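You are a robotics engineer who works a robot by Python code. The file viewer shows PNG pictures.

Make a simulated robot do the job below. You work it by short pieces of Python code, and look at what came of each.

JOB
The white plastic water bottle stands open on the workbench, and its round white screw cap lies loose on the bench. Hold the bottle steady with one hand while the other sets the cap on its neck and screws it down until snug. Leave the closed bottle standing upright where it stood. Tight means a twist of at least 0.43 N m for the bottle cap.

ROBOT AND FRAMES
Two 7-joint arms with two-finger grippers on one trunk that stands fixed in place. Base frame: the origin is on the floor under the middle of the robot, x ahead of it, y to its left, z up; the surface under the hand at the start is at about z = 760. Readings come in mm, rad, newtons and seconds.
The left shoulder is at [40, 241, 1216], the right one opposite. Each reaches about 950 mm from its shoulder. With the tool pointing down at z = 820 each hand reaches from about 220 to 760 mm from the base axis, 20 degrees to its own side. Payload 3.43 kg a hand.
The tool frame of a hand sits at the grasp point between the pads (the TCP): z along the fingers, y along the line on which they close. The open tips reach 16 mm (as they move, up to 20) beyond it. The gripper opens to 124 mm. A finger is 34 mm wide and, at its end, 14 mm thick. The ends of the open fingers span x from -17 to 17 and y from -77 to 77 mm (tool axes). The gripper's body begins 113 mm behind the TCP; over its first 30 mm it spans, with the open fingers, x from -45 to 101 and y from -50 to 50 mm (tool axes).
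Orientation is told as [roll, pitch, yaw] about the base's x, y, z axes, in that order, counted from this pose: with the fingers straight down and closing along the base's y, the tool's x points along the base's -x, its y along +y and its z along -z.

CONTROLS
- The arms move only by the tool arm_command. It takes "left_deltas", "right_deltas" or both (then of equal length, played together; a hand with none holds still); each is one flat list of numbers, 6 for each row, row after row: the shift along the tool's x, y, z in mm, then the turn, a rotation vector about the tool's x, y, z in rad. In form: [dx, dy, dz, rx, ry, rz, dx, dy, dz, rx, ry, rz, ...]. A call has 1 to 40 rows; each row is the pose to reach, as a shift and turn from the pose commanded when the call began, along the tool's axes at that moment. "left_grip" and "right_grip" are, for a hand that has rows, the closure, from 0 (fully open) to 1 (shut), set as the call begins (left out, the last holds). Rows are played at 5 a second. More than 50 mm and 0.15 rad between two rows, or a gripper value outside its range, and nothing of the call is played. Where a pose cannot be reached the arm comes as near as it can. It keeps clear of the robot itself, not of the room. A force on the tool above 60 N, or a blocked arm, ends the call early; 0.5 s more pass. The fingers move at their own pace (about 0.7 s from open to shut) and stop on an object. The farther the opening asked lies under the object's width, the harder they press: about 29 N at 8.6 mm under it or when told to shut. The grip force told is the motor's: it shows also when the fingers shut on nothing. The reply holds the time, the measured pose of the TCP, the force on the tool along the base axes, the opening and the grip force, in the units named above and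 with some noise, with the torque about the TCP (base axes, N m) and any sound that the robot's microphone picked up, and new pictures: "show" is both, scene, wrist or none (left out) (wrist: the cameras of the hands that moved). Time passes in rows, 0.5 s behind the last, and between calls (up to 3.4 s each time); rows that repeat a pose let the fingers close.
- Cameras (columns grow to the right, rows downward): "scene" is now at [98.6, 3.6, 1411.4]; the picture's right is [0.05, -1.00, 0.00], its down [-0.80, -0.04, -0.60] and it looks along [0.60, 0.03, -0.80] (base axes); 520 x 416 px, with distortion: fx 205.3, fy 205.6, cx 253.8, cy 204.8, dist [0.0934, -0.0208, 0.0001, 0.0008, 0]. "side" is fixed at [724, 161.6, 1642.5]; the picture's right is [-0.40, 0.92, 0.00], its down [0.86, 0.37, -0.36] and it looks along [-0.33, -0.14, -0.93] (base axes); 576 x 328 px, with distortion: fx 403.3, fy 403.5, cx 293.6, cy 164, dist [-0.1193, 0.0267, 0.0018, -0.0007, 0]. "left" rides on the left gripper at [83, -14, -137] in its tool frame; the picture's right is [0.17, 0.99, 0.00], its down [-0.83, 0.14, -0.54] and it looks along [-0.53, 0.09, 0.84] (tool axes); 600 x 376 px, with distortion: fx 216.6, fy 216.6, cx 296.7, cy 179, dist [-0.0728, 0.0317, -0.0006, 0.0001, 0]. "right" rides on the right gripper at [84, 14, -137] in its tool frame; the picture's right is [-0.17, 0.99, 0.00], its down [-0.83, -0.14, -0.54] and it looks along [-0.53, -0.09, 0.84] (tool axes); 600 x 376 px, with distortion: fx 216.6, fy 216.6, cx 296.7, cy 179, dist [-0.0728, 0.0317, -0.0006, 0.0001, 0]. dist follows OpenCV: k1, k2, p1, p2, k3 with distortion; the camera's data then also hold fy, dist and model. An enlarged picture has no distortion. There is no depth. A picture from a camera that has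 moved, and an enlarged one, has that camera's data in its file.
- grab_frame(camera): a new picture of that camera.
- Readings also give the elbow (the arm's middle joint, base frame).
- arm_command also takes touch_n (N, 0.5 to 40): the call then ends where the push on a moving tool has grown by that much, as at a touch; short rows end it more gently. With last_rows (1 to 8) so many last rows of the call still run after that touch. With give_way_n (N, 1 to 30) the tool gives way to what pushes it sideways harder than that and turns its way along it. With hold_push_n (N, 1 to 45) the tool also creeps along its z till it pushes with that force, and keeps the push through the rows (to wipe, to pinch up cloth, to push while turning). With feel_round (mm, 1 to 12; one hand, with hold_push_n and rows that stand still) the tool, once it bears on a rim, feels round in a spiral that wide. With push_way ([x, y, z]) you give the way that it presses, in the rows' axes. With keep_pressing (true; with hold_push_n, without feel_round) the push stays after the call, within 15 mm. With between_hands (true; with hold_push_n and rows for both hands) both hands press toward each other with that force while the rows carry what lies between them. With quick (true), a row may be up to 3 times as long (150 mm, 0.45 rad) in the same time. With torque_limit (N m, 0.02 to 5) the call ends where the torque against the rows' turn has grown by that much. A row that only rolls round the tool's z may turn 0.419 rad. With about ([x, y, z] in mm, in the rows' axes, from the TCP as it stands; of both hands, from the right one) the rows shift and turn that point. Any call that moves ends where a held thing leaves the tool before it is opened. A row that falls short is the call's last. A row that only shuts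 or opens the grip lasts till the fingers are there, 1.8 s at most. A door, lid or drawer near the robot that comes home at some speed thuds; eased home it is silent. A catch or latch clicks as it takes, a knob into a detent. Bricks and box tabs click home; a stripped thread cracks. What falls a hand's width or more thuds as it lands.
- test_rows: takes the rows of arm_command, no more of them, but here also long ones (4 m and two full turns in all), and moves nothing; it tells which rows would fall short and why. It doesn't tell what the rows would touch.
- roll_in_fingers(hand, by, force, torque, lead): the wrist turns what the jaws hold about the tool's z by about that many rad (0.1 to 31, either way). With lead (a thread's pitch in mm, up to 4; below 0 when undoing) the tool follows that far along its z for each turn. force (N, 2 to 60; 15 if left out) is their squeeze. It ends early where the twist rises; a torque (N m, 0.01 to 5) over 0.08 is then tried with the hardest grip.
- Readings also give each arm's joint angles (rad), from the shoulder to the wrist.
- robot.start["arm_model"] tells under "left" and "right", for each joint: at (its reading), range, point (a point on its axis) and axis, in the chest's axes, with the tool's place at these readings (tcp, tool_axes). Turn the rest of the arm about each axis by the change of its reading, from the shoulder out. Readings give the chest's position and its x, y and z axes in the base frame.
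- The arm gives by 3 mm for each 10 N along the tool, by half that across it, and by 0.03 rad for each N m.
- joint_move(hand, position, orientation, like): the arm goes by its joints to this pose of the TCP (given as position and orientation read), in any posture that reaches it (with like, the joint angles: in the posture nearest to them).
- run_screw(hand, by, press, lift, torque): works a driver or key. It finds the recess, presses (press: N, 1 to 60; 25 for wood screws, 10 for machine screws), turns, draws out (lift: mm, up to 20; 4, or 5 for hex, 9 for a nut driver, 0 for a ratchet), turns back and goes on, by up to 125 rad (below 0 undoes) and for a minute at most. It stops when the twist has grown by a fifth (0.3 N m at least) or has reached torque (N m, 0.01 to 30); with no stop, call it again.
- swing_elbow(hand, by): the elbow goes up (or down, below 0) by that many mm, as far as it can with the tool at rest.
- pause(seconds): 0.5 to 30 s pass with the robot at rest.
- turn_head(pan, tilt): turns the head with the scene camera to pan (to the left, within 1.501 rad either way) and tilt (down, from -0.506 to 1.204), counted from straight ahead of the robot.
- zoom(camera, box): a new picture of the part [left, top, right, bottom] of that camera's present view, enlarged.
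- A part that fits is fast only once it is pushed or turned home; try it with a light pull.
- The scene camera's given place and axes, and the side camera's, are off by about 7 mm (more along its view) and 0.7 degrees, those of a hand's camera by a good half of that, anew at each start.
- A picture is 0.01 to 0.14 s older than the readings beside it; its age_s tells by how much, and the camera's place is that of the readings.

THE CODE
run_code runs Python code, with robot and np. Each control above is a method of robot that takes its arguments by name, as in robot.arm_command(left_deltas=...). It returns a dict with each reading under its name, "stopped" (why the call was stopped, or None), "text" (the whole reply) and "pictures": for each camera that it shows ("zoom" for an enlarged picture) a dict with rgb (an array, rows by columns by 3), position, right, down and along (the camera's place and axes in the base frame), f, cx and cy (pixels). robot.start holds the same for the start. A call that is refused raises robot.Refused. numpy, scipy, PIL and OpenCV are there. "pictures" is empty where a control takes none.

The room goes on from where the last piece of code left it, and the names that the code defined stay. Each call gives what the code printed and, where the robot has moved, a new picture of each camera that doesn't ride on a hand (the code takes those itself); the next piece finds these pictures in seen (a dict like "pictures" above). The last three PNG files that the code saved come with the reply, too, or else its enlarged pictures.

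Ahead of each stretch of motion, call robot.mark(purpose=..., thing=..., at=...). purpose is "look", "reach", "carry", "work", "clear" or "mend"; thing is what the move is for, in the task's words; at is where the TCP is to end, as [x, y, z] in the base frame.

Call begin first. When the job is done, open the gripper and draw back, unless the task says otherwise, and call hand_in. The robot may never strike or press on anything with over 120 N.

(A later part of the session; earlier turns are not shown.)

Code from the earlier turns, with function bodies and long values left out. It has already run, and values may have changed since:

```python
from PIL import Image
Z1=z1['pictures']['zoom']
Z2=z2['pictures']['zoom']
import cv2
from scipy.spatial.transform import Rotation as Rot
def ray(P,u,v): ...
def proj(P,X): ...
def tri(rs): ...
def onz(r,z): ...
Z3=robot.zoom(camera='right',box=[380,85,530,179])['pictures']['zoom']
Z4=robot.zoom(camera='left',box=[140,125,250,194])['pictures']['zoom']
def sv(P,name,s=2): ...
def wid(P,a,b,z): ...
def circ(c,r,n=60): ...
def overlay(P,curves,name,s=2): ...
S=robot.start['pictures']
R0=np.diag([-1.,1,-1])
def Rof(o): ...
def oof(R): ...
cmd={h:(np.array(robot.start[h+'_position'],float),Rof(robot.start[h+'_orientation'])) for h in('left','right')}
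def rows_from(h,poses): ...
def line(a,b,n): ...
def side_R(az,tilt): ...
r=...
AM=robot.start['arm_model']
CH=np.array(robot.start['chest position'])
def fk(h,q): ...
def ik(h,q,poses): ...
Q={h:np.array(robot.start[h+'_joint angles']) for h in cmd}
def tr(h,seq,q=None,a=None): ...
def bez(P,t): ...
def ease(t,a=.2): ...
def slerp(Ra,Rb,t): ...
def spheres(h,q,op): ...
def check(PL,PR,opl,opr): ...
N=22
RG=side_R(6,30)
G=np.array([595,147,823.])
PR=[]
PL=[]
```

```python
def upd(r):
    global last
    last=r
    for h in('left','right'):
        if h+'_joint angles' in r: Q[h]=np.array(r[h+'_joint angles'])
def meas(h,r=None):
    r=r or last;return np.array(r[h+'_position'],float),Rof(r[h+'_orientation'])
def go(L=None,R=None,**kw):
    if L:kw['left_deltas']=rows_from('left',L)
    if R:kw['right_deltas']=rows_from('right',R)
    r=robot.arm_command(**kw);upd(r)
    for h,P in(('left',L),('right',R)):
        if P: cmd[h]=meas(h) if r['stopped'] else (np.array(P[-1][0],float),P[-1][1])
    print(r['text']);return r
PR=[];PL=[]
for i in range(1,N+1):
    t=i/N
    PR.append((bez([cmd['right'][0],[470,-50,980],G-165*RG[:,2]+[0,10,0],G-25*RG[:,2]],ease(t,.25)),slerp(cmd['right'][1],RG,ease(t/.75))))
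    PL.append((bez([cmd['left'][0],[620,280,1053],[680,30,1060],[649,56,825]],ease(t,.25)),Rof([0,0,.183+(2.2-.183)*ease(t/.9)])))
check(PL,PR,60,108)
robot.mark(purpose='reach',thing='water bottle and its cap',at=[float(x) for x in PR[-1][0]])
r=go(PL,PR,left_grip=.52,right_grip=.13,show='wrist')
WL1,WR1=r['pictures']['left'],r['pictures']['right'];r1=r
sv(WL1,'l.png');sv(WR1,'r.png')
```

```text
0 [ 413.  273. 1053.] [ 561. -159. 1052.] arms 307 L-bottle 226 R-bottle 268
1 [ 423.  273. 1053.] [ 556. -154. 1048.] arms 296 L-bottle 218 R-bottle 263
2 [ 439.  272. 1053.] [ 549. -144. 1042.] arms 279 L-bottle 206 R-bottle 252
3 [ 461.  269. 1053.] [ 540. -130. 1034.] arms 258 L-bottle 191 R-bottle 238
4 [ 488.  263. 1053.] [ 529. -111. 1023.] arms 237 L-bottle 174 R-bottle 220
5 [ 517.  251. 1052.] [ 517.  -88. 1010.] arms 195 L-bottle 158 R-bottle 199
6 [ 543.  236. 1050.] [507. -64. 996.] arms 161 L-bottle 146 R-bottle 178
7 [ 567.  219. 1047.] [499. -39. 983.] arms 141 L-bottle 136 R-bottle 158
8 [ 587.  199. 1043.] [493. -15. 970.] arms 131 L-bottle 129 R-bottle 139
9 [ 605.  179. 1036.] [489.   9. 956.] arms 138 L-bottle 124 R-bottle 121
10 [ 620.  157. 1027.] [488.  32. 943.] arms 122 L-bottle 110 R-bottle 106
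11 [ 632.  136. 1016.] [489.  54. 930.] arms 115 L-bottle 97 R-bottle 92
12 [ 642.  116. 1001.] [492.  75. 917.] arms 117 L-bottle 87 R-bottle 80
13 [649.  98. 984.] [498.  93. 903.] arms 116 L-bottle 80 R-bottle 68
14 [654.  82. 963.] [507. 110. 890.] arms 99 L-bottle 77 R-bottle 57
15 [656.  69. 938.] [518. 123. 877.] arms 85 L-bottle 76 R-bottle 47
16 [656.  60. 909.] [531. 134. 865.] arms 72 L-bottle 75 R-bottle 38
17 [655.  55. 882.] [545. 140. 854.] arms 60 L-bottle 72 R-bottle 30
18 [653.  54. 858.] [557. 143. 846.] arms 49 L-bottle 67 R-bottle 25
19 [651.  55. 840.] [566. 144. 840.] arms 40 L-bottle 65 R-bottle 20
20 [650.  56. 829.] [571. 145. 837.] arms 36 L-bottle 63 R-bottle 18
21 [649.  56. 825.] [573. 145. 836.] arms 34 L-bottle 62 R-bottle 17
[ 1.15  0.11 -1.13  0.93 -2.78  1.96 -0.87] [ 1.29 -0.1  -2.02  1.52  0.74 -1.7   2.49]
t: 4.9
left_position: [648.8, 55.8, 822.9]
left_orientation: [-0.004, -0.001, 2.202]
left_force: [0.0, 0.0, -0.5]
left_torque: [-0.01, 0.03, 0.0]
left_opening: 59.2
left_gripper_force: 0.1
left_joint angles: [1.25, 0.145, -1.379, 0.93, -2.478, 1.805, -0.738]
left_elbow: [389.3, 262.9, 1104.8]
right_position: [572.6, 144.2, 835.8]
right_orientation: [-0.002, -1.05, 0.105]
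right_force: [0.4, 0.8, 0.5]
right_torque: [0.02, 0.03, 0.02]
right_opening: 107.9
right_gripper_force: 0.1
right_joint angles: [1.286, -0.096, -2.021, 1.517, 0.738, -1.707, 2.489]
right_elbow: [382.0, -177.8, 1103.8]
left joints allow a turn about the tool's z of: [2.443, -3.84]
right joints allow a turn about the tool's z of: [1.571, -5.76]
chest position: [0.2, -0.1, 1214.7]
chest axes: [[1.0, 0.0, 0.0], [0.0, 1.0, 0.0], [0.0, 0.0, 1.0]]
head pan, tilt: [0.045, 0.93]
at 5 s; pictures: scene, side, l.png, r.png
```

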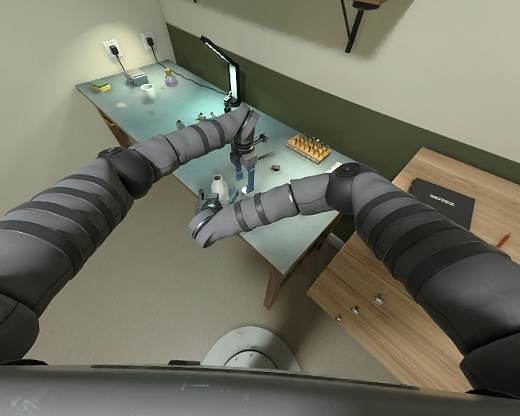

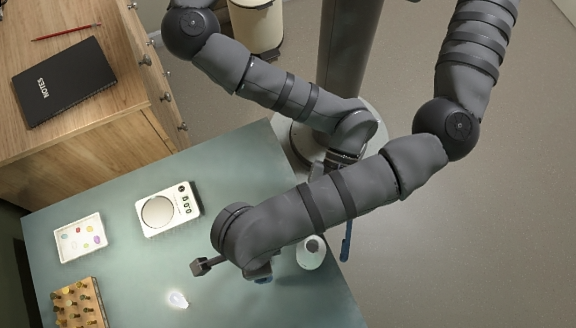

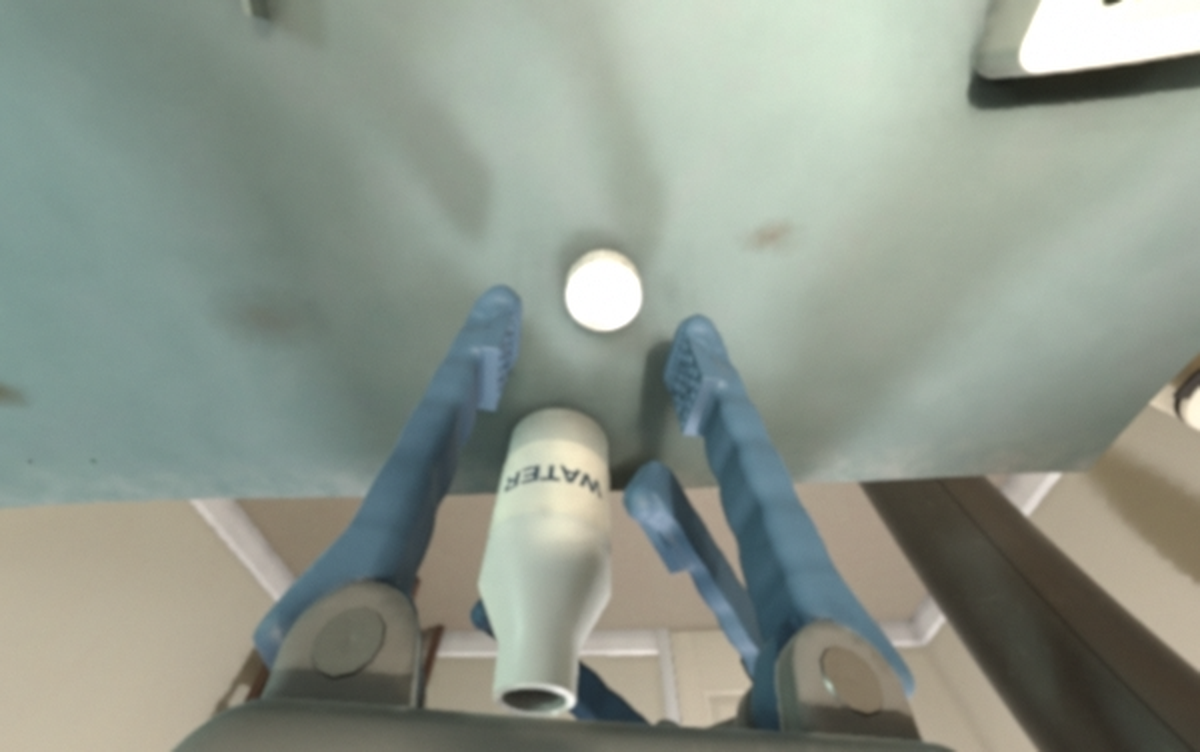

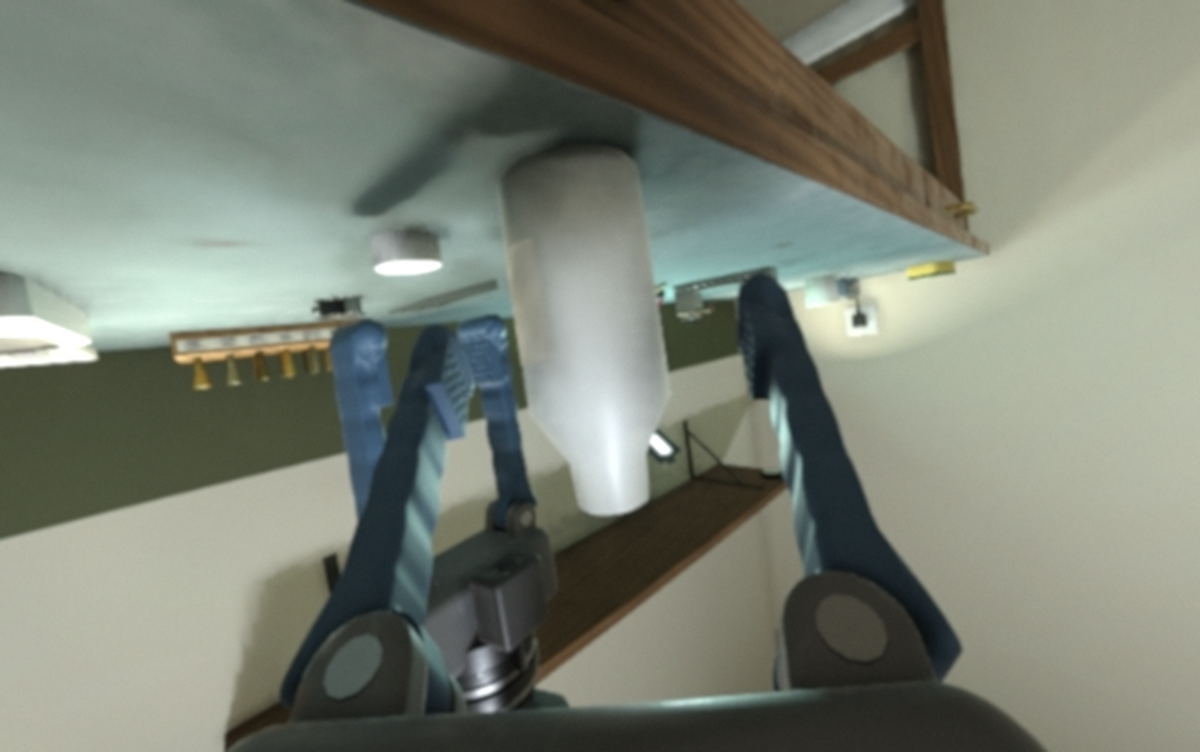

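```python
def zoom(c,box): return robot.zoom(camera=c,box=box)['pictures']['zoom']
A1=zoom('left',[215,115,385,221])
A2=zoom('right',[125,100,285,200])
A3=zoom('left',[150,195,420,364])
A4=zoom('right',[135,62,455,262])
A5=zoom('scene',[195,150,275,214])
def ov(P,curves,name,s=2,pts=None):
    im=cv2.resize(P['rgb'],None,fx=s,fy=s,interpolation=cv2.INTER_CUBIC).copy()
    for C in curves:
        p=(proj(P,C)+.5)*s-.5
        cv2.polylines(im,[(p*16).round().astype(np.int32)],False,(255,0,0),1,cv2.LINE_AA,4)
    Image.fromarray(im).save(name)
def fing(h,r=None):
    r=r or last;p,R=meas(h,r);o=r[h+'_opening']/2
    return [np.array([p+R@[x,s*o,z] for x,z in[(-17,-18),(-17,18),(17,18),(17,-18),(-17,-18)]]) for s in(-1,1)]+[np.array([p+R@[0,-o,18],p+R@[0,o,18]])]
c=np.array([649,56,776.]);n=np.array([595,147,896.])
capc=lambda c:[circ(c,17.5),circ(c-[0,0,15],17.5)]
botc=lambda n:[circ(n,15),circ(n-[0,0,17],15),circ(n-[0,0,42],29.5),circ(n-[0,0,135],29.5)]
ov(A1,capc(c)+fing('left'),'a1.png');ov(A2,capc(c)+fing('left'),'a2.png');ov(A4,botc(n)+fing('right'),'a4.png')
```

```text
at 5 s; pictures: a1.png, a2.png, a4.png
```

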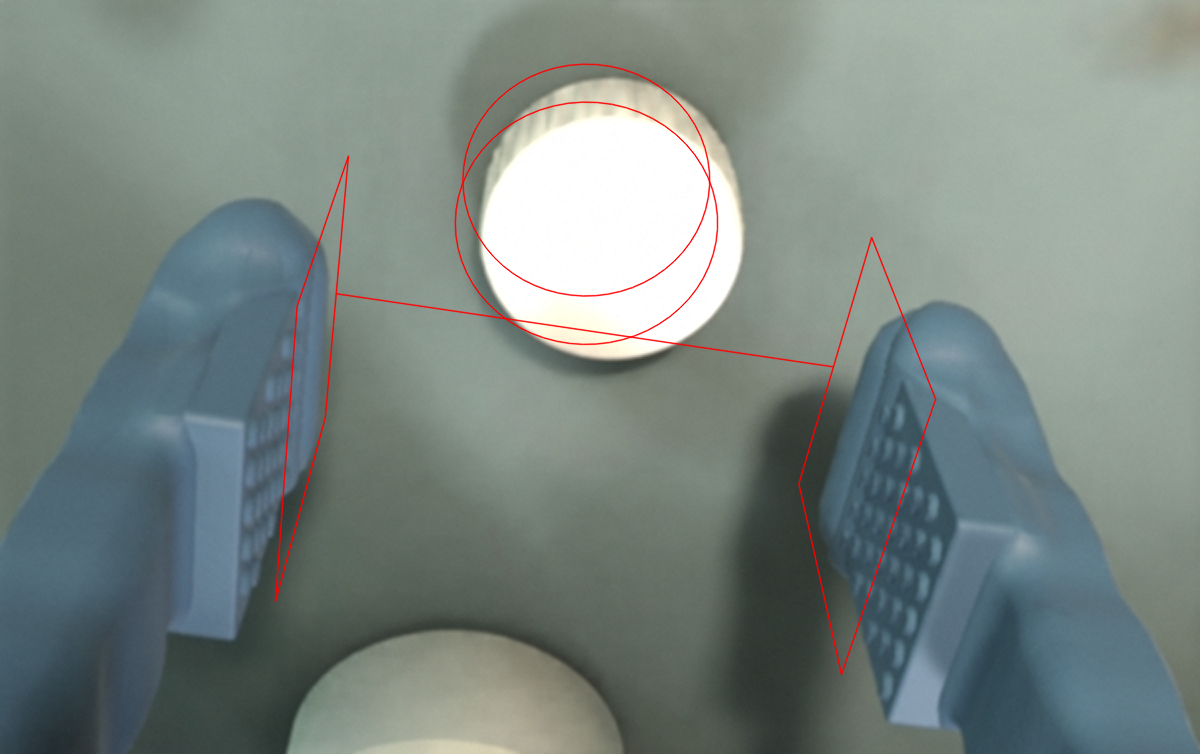

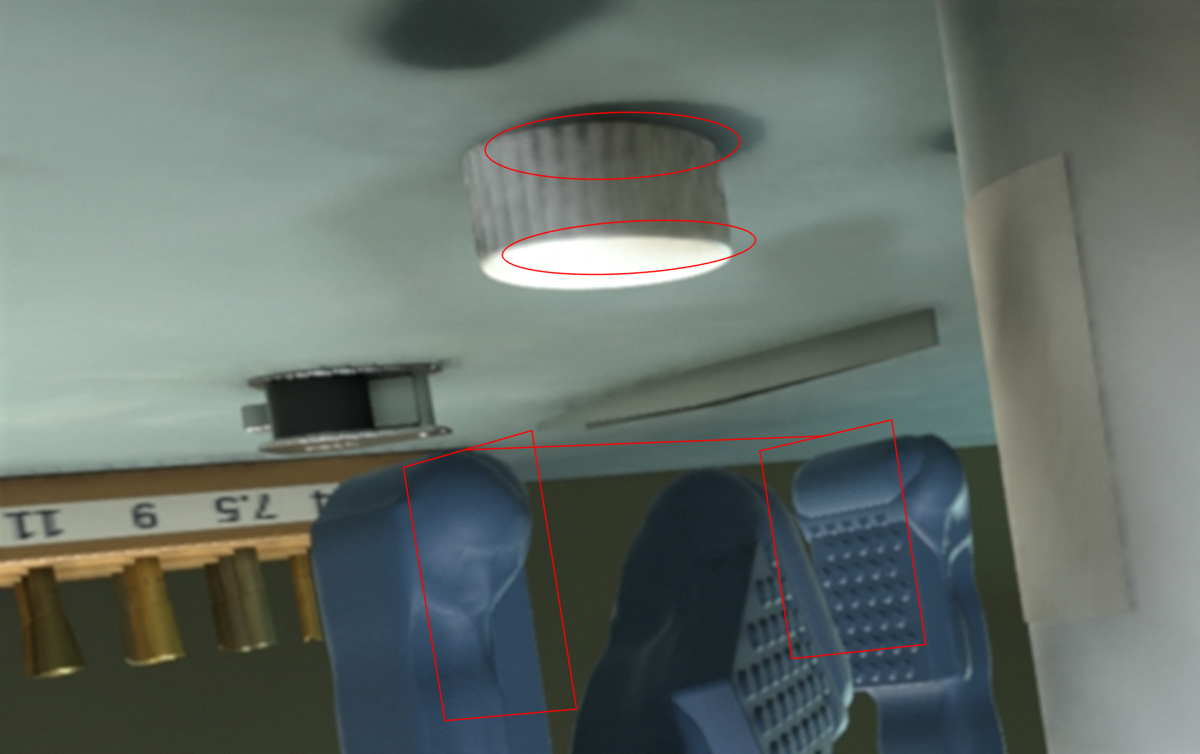

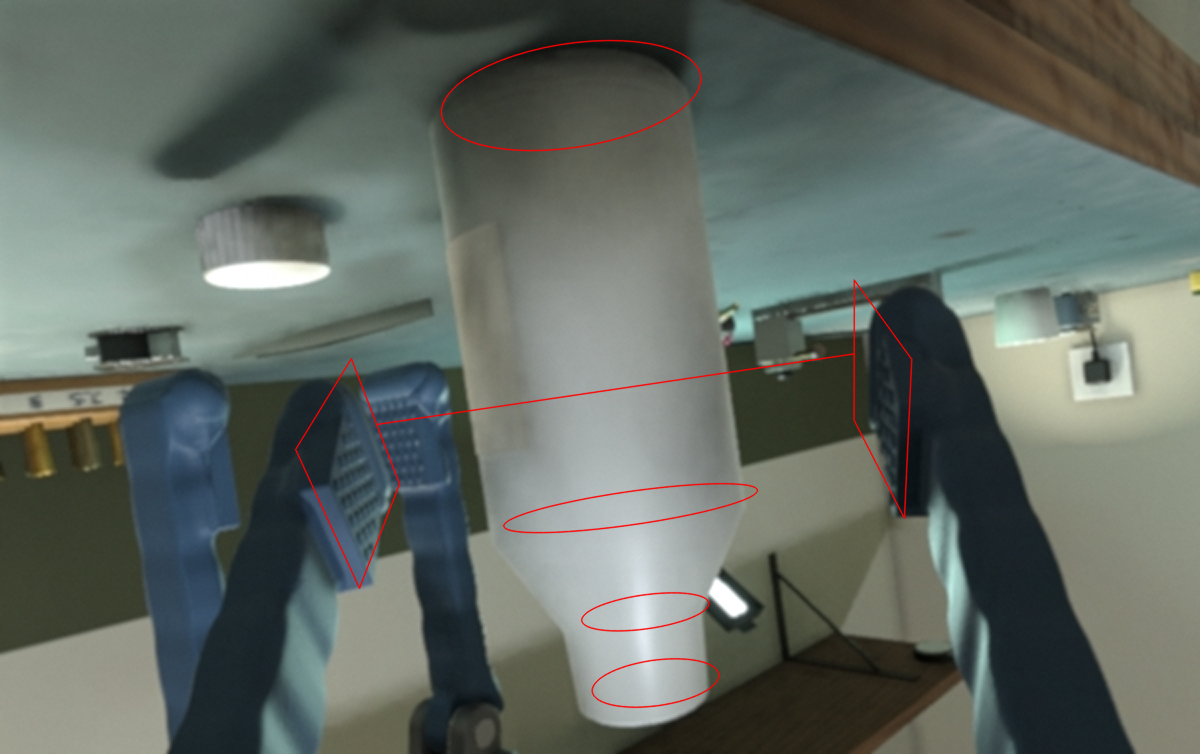

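```python
A6=zoom('right',[155,148,283,228])
A7=zoom('right',[325,128,453,208])
sv(A3,'a3.png');sv(A6,'a6.png');sv(A7,'a7.png')
```

```text
at 5 s; pictures: a3.png, a6.png, a7.png
```

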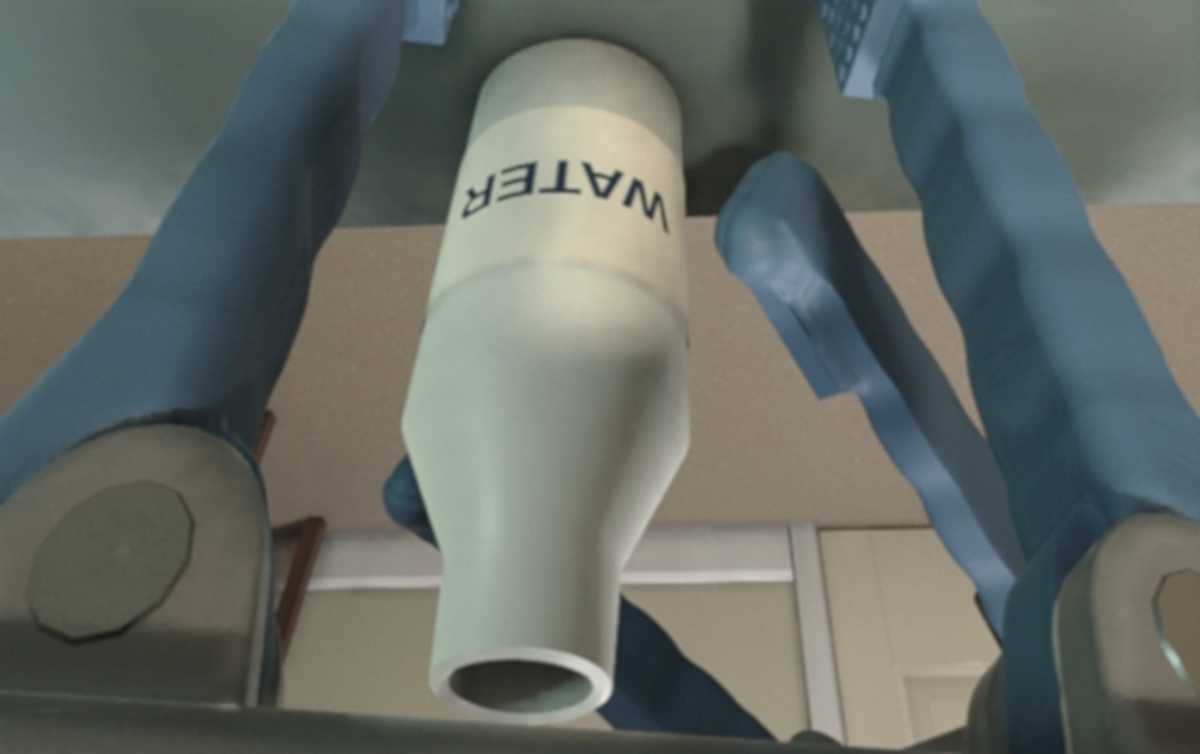

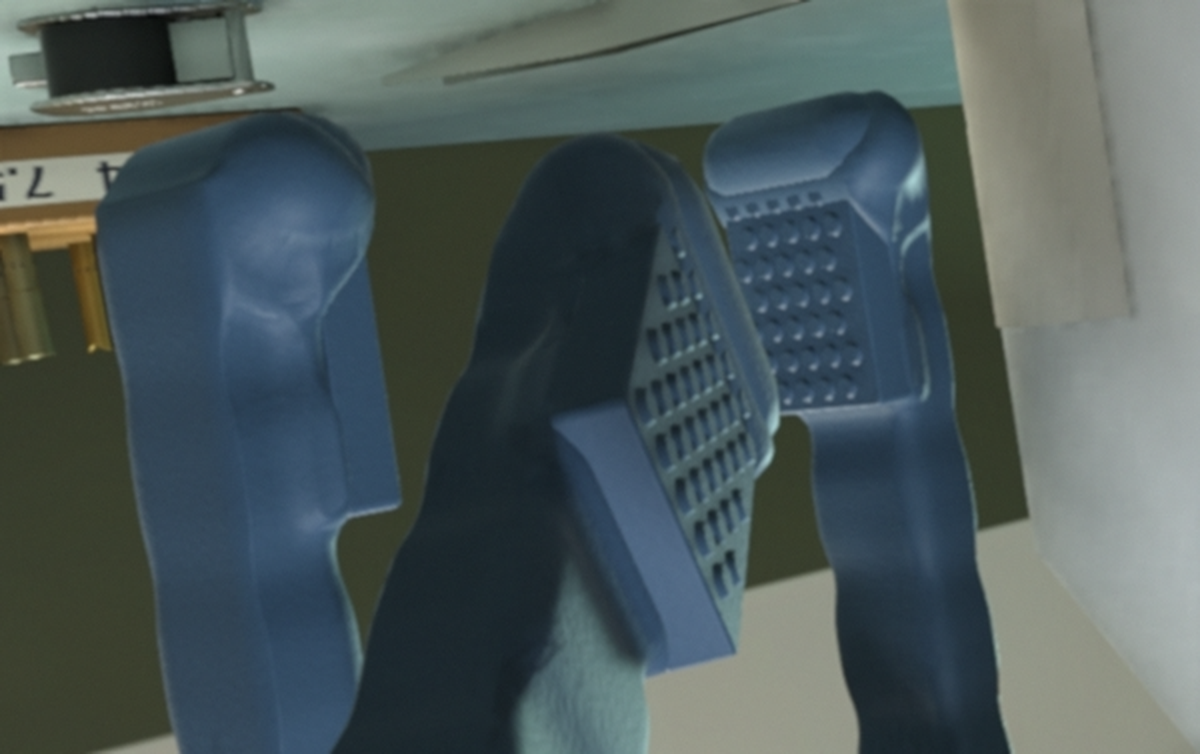

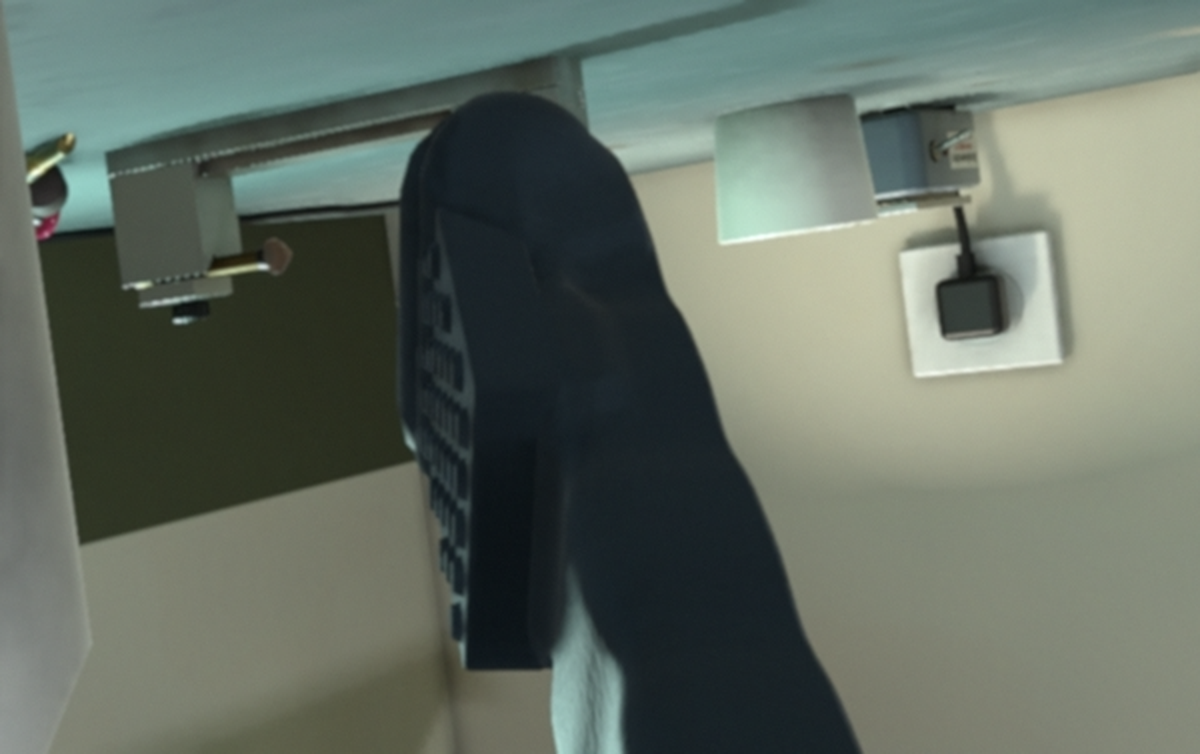

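```python
from scipy.optimize import least_squares
def adj(P,e):
    M=np.stack([P['right'],P['down'],P['along']],1);M2=M@Rot.from_rotvec(e[3:]).as_matrix()
    D=dict(P);D['position']=np.array(P['position'])+M@e[:3];D['right'],D['down'],D['along']=M2.T;return D
h2=lambda L:(np.array(L,float)+.5)/2-.5
def dcurve(P,C,uv):
    p=proj(P,C);a,b=p[:-1],p[1:];d=b-a;out=[]
    for q in np.atleast_2d(uv):
        t=np.clip(((q-a)*d).sum(1)/((d*d).sum(1)+1e-12),0,1);e=q-(a+d*t[:,None]);nn=np.linalg.norm(e,axis=1);i=nn.argmin()
        out.append(nn[i]*np.sign(d[i,0]*e[i,1]-d[i,1]*e[i,0]))
    return np.array(out)
CI={'left':0,'right':1,'scene':2,'side':3}
padobs=[(A1,'left','left',r1,1,-1,(243,421)),(A1,'left','left',r1,-1,-1,(236,639)),(A1,'left','left',r1,1,1,(958,523)),(A1,'left','left',r1,-1,1,(890,721)),
(A6,'right','right',r1,1,-1,(626,400)),(A6,'right','right',r1,-1,-1,(736,654)),(A7,'right','right',r1,1,1,(476,392)),(A7,'right','right',r1,-1,1,(466,668)),
(A6,'right','left',r1,-1,1,(401,505)),(A6,'right','left',r1,-1,-1,(878,403)),(A3,'left','right',r1,-1,-1,(820,400))]
cobs=[(A1,'left','cap',h2([(481,240),(743,235),(612,359),(612,115)])),(A2,'right','cap',h2([(481,266),(733,249),(610,235),(590,289)])),(Z4,'left','cap',h2([(238,468),(411,510),(298,419),(350,563)])),
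(Z1,'scene','cap',h2([(606,392),(718,390),(662,349),(662,433)])),(Z2,'side','cap',np.array([(96,211),(178,211),(137,170),(137,253)])),
(A1,'left','capb',h2([(612,78)])),(A2,'right','capb',h2([(600,122)])),(Z4,'left','capb',h2([(335,385),(444,478)])),(Z1,'scene','capb',h2([(662,464)])),
(A3,'left','neck',h2([(430,682),(613,688),(522,646),(530,724)])),(Z3,'right','neck',h2([(890,483),(1070,415),(1022,376),(938,527)])),(A4,'right','neck',h2([(577,708),(708,695),(630,727)])),
(Z1,'scene','neck',h2([(233,238),(350,231),(295,193),(288,277)])),(Z2,'side','neck',np.array([(359,130),(439,130),(399,89.5),(399,171)]))]
def res(x):
    E=x[:24].reshape(4,6);c=x[24:27];rc_,hc=x[27:29];n=x[29:32];rn_=x[32];w,yl,yr,zl,zr=x[33:38];o=[]
    for i in range(4):
        s=(2.5,.0045) if i<2 else (5,.008);o+=list(E[i,:3]/s[0])+list(E[i,3:]/s[1])
    for P,cam,h,rr,sx,sy,uv in padobs:
        p,R=meas(h,rr);X=p+R@[sx*w,sy*(rr[h+'_opening']/2+(yl if h=='left' else yr)),zl if h=='left' else zr]
        o+=list((proj(adj(P,E[CI[cam]]),X)[0]-h2(uv))/(1 if cam==h else 2))
    for P,cam,k,uv in cobs:
        C={'cap':circ(c,rc_,120),'capb':circ(c-[0,0,hc],rc_,120),'neck':circ(n,rn_,120)}[k]
        o+=list(dcurve(adj(P,E[CI[cam]]),C,uv)/1.2)
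    return np.array(o)
x0=np.r_[np.zeros(24),647,55,778,17.5,15,594,146,899,15,11,1,1,-20,-20]
sol=least_squares(res,x0,x_scale=np.r_[np.tile([1,1,1,.003,.003,.003],4),np.ones(14)],diff_step=None)
np.set_printoptions(suppress=True,precision=3,linewidth=160)
x=sol.x;E=x[:24].reshape(4,6);print(E);print(x[24:]);print(np.sqrt(np.diag(np.linalg.inv(sol.jac.T@sol.jac)))[24:]);print(sol.fun.round(1))
c=x[24:27];n=x[29:32]
botc=lambda n:[circ(n,15.2),circ(n-[0,0,19],15.2),circ(n-[0,0,42],29.5),circ(n-[0,0,130],29.5)]
ov(adj(A4,E[1]),botc(n)+fing('right'),'a4.png');ov(adj(A6,E[1]),fing('left'),'a6.png');ov(adj(A3,E[0]),botc(n),'a3.png')
```

```text
[[ 1.923 -4.36   1.99   0.002 -0.011  0.001]
 [-1.091 -1.504  0.38   0.003 -0.002 -0.002]
 [ 4.589 -0.222  4.208  0.003  0.005 -0.   ]
 [-0.274 -3.359 -2.851 -0.002 -0.    -0.007]]
[648.335  51.861 775.589  17.358  15.452 592.686 142.479 896.92   15.095  12.136   2.733  -3.896 -22.443 -19.953]
[0.261 0.243 0.754 0.113 0.344 0.418 0.363 0.879 0.124 0.091 0.192 0.337 0.764 1.032]
[ 0.8 -1.7  0.8  0.4 -2.4  0.3 -0.4 -0.6  0.2  0.6 -0.4 -0.5  0.9 -0.   0.8  0.3  0.7 -0.  -0.1 -0.7 -0.6 -0.2 -0.  -0.9  0.7  1.6 -0.8 -1.   0.9 -0.2 -0.9
 -0.7 -0.2  0.8  0.1 -1.   0.1 -1.5 -0.2  1.8 -0.3  0.1  0.1  0.7 -0.2 -0.7  0.2 -1.1 -0.1  0.7  0.7 -0.3  0.   1.1 -0.2  0.6  0.5  0.2 -0.1  0.3 -0.4  0.2
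 -0.  -0.1 -0.1 -0.6 -0.7  0.2  0.3 -0.  -0.2 -0.6  0.5  0.9  1.1 -0.4  0.1 -0.   0.6 -0.6 -0.2  0.5  0.6  0.1  0.4  0.1 -0.8 -0.7 -0.6 -0.1]
at 5 s; pictures: a4.png, a6.png, a3.png
```

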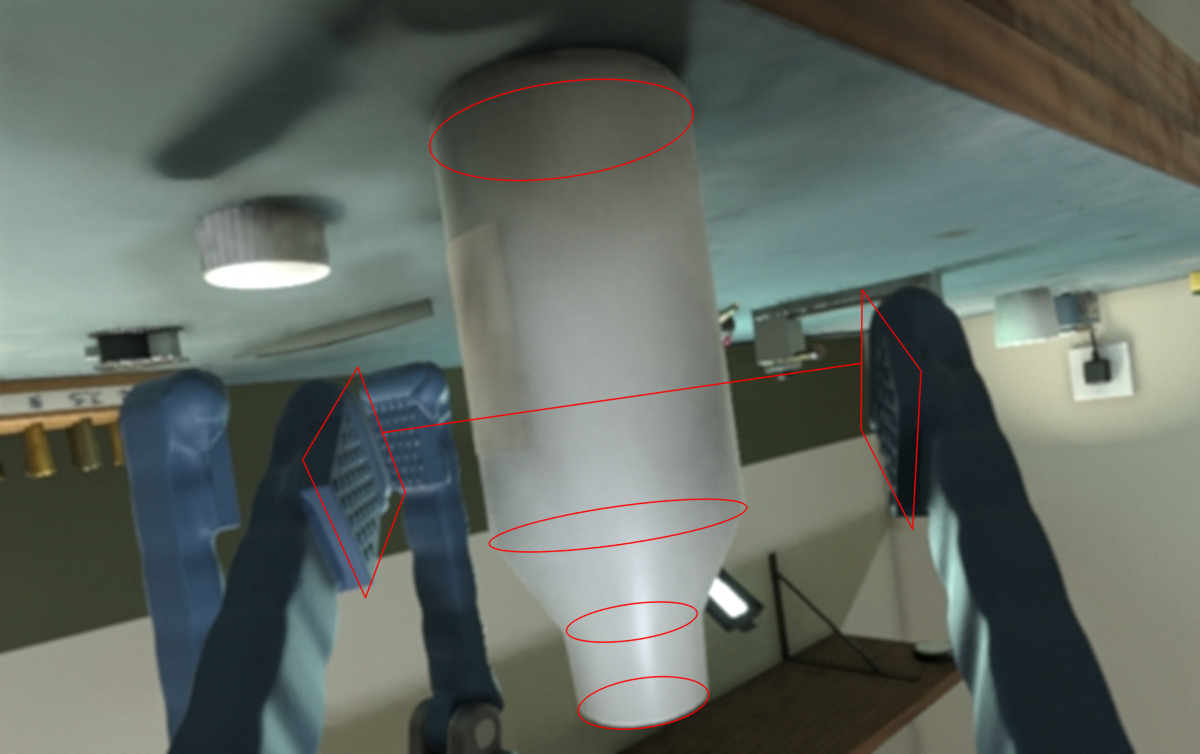

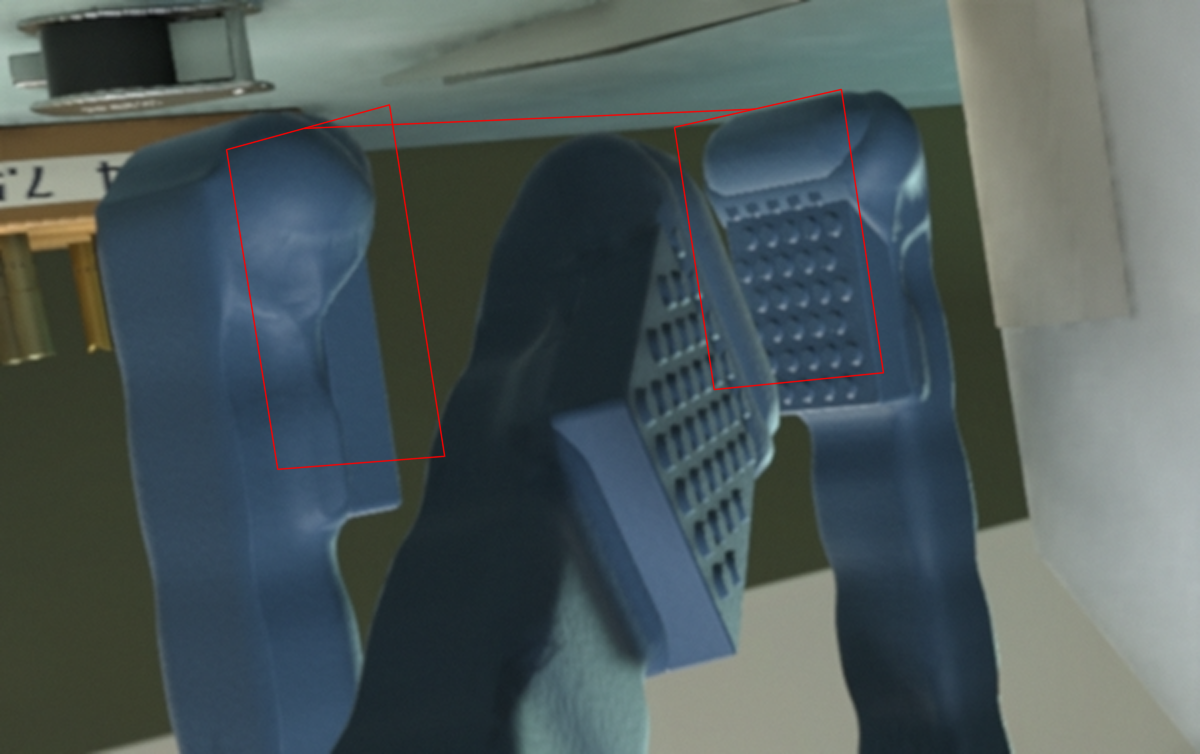

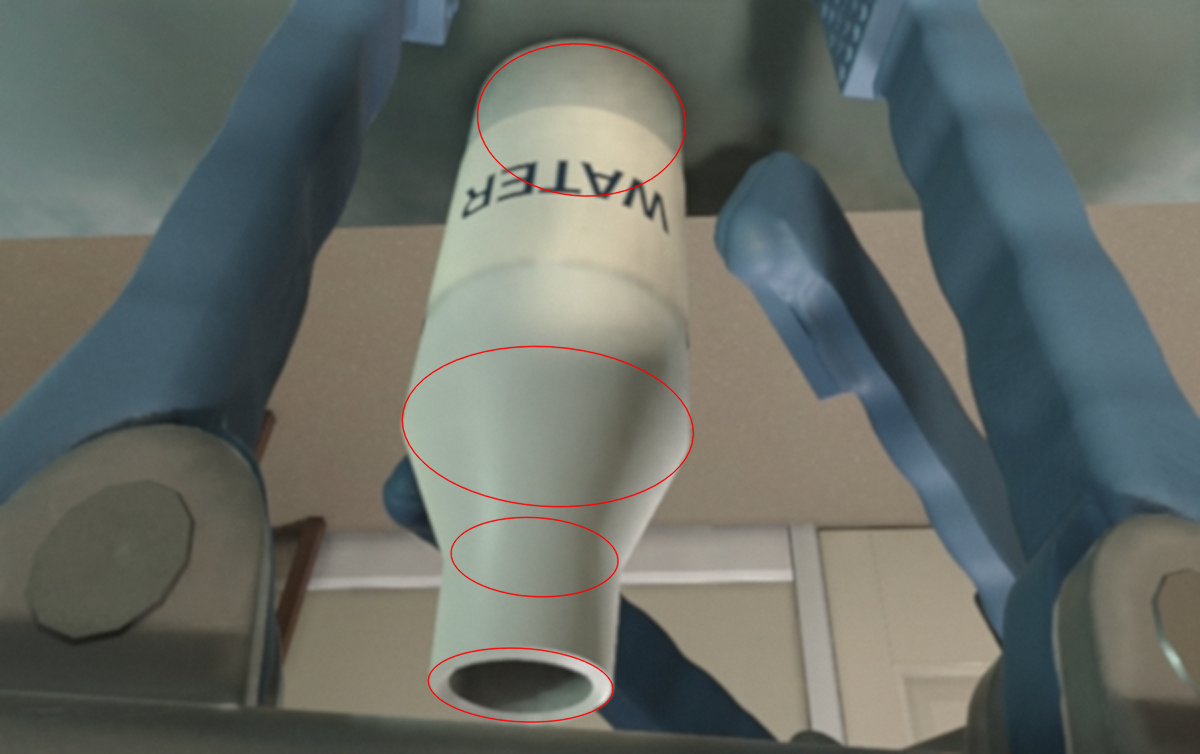

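```python
for nm,P in [('WL1',WL1),('A1',A1),('A3',A3),('WR1',WR1),('A2',A2),('A4',A4),('A6',A6),('A7',A7)]:print(nm,P['position'],P['along'],P['right'])
g=robot.grab_frame(camera='left');print(g['text'],g.keys(),g['pictures']['left']['position'])
def camM(P): return np.stack([P['right'],P['down'],P['along']],1)
for h,Ps in(('left',[(S['left'],robot.start),(WL1,r1)]),('right',[(S['right'],robot.start),(WR1,r1)])):
    for P,rr in Ps:
        p,R=meas(h,rr);print(h,R.T@(P['position']-p),(R.T@camM(P)).T.ravel())
```

```text
WL1 [708.8  -1.8 961.5] [-0.384  0.38  -0.841] [-0.7   -0.715 -0.004]
A1 [708.8  -1.8 961.5] [-0.384  0.38  -0.841] [-0.7   -0.715 -0.004]
A3 [708.8  -1.8 961.5] [-0.384  0.38  -0.841] [-0.7   -0.715 -0.004]
WR1 [413.8 141.7 830.6] [0.999 0.013 0.043] [-0.018  0.99   0.143]
A2 [413.8 141.7 830.6] [0.999 0.013 0.043] [-0.018  0.99   0.143]
A4 [413.8 141.7 830.6] [0.999 0.013 0.043] [-0.018  0.99   0.143]
A6 [413.8 141.7 830.6] [0.999 0.013 0.043] [-0.018  0.99   0.143]
A7 [413.8 141.7 830.6] [0.999 0.013 0.043] [-0.018  0.99   0.143]
taken dict_keys(['stopped', 'text', 'taken', 'pictures']) [708.8  -1.8 961.5]
left [  84.549  -12.787 -137.103] [ 0.166  0.986 -0.002 -0.831  0.139 -0.539 -0.531  0.091  0.842]
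left [  81.77   -15.003 -138.623] [ 0.164  0.987 -0.    -0.83   0.138 -0.54  -0.533  0.089  0.842]
right [  82.288   13.425 -136.504] [-0.166  0.986  0.    -0.83  -0.139 -0.54  -0.533 -0.09   0.841]
right [  83.22    13.888 -134.656] [-0.167  0.986  0.001 -0.83  -0.14  -0.54  -0.532 -0.091  0.842]
at 5 s; pictures: none, as the robot has not moved
```

```python
OFF={'left':np.array([83,-14,-137.]),'right':np.array([83.6,14,-137.])}
def orth(M):
    U,_,V=np.linalg.svd(M);return U@V
CM={'left':orth(np.array([[.166,.986,0],[-.830,.1395,-.540],[-.532,.090,.842]]).T),'right':orth(np.array([[-.166,.986,0],[-.830,-.1395,-.540],[-.532,-.090,.842]]).T)}
def campose(h,P=None):
    P=P or robot.grab_frame(camera=h)['pictures'][h]
    R=orth(camM(P))@CM[h].T;return np.array(P['position'])-R@OFF[h],R
def state():
    d=dict(last)
    for h in('left','right'):
        p,R=campose(h);d[h+'_position']=p;d[h+'_orientation']=oof(R);print(h,p.round(1),oof(R))
    return d
s1=state()
padobs=[(a,b,c_,s1,e,f,g) for a,b,c_,d,e,f,g in padobs]
XS=np.r_[np.tile([1,1,1,.003,.003,.003],4),np.ones(14)]
sol=least_squares(res,x0,x_scale=XS)
x=sol.x;E=x[:24].reshape(4,6);print(E);print(x[24:],sol.cost);print(sol.fun.round(1))
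c=x[24:27];n=x[29:32]
```

```text
left [649.   57.5 824.6] [-0.004 -0.001  2.2  ]
right [574.8 144.2 834.9] [-0.001 -1.05   0.104]
[[ 0.27  -3.515  4.126  0.002 -0.009  0.001]
 [-2.021 -1.692  3.345  0.002  0.003 -0.001]
 [ 5.811  0.127  8.783  0.004  0.002 -0.001]
 [-2.588 -1.31   1.054 -0.001  0.003 -0.008]]
[648.619  53.342 776.433  17.184  15.29  593.55  142.864 896.236  15.015  11.995   2.45   -4.57  -20.503 -21.23 ] 24.647391846212354
[ 0.1 -1.4  1.7  0.4 -1.9  0.2 -0.8 -0.7  1.3  0.5  0.7 -0.3  1.2  0.   1.8  0.5  0.3 -0.2 -0.5 -0.3  0.2 -0.2  0.4 -1.   0.8  1.4 -1.2 -1.4  0.9  0.4 -1.2
 -0.4 -0.3  0.8 -0.1 -0.6  0.1 -1.6 -0.8  1.5  0.4 -0.2  0.6  0.2  0.4 -1.1  0.2 -1.3 -0.1  0.5  0.4 -0.3  0.1  1.   0.   0.6  0.6  0.3 -0.3  0.7 -0.3  0.4
  0.4 -0.2 -0.1 -0.4 -0.9  0.1  0.5  0.1  0.  -0.6 -0.1  0.7  1.1  0.   0.3  0.3  0.5 -1.2  0.7  0.6  0.9 -0.1  0.6  0.  -1.  -0.4 -0.5 -0.1]
at 5 s; pictures: none, as the robot has not moved
```

```python
cmd['left']=(s1['left_position'].copy(),cmd['left'][1]);cmd['right']=(s1['right_position'].copy(),cmd['right'][1])
def eline(a,b,n,k=.3):
    return [(a[0]+(np.array(b[0])-a[0])*ease(i/n,k),slerp(a[1],b[1],ease(i/n,k))) for i in range(1,n+1)]
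robot.mark(purpose='reach',thing='bottle cap and water bottle',at=[648.6,53.3,781.5])
r=go(eline(cmd['left'],([648.6,53.3,781.5],cmd['left'][1]),6),eline(cmd['right'],([597.5,143.2,821],RG),6))
s2=state()
B1=zoom('left',[215,115,385,221]);B2=zoom('right',[110,100,270,200]);B3=zoom('left',[150,210,415,376]);B4=zoom('right',[115,62,475,288])
ov(adj(B1,E[0]),capc(c)+fing('left',s2),'b1.png');ov(adj(B2,E[1]),capc(c)+fing('left',s2),'b2.png');ov(adj(B4,E[1]),botc(n)+fing('right',s2),'b4.png')
```

```text
t: 6.5
left_position: [647.5, 51.7, 782.6]
left_orientation: [-0.002, -0.001, 2.202]
left_force: [-0.1, 0.4, -0.4]
left_torque: [-0.03, 0.0, -0.01]
left_opening: 59.2
left_gripper_force: 0.0
left_joint angles: [1.192, 0.101, -1.381, 0.838, -2.477, 1.717, -0.738]
left_elbow: [379.8, 245.7, 1086.3]
right_position: [597.8, 142.0, 821.3]
right_orientation: [0.0, -1.052, 0.102]
right_force: [-0.2, 0.7, -1.0]
right_torque: [0.02, 0.03, 0.01]
right_opening: 107.9
right_gripper_force: 0.1
right_joint angles: [1.286, -0.108, -2.049, 1.428, 0.698, -1.597, 2.454]
right_elbow: [382.8, -175.3, 1099.4]
left joints allow a turn about the tool's z of: [2.269, -3.84]
right joints allow a turn about the tool's z of: [1.571, -5.76]
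chest position: [0.2, 0.0, 1214.7]
chest axes: [[1.0, 0.0, 0.0], [0.0, 1.0, -0.0001], [0.0, 0.0001, 1.0]]
head pan, tilt: [0.045, 0.93]
left [646.7  52.8 781.4] [-0.003 -0.001  2.2  ]
right [597.7 141.9 822.6] [-0.002 -1.049  0.103]
at 6 s; pictures: scene, side, b1.png, b2.png, b4.png
```

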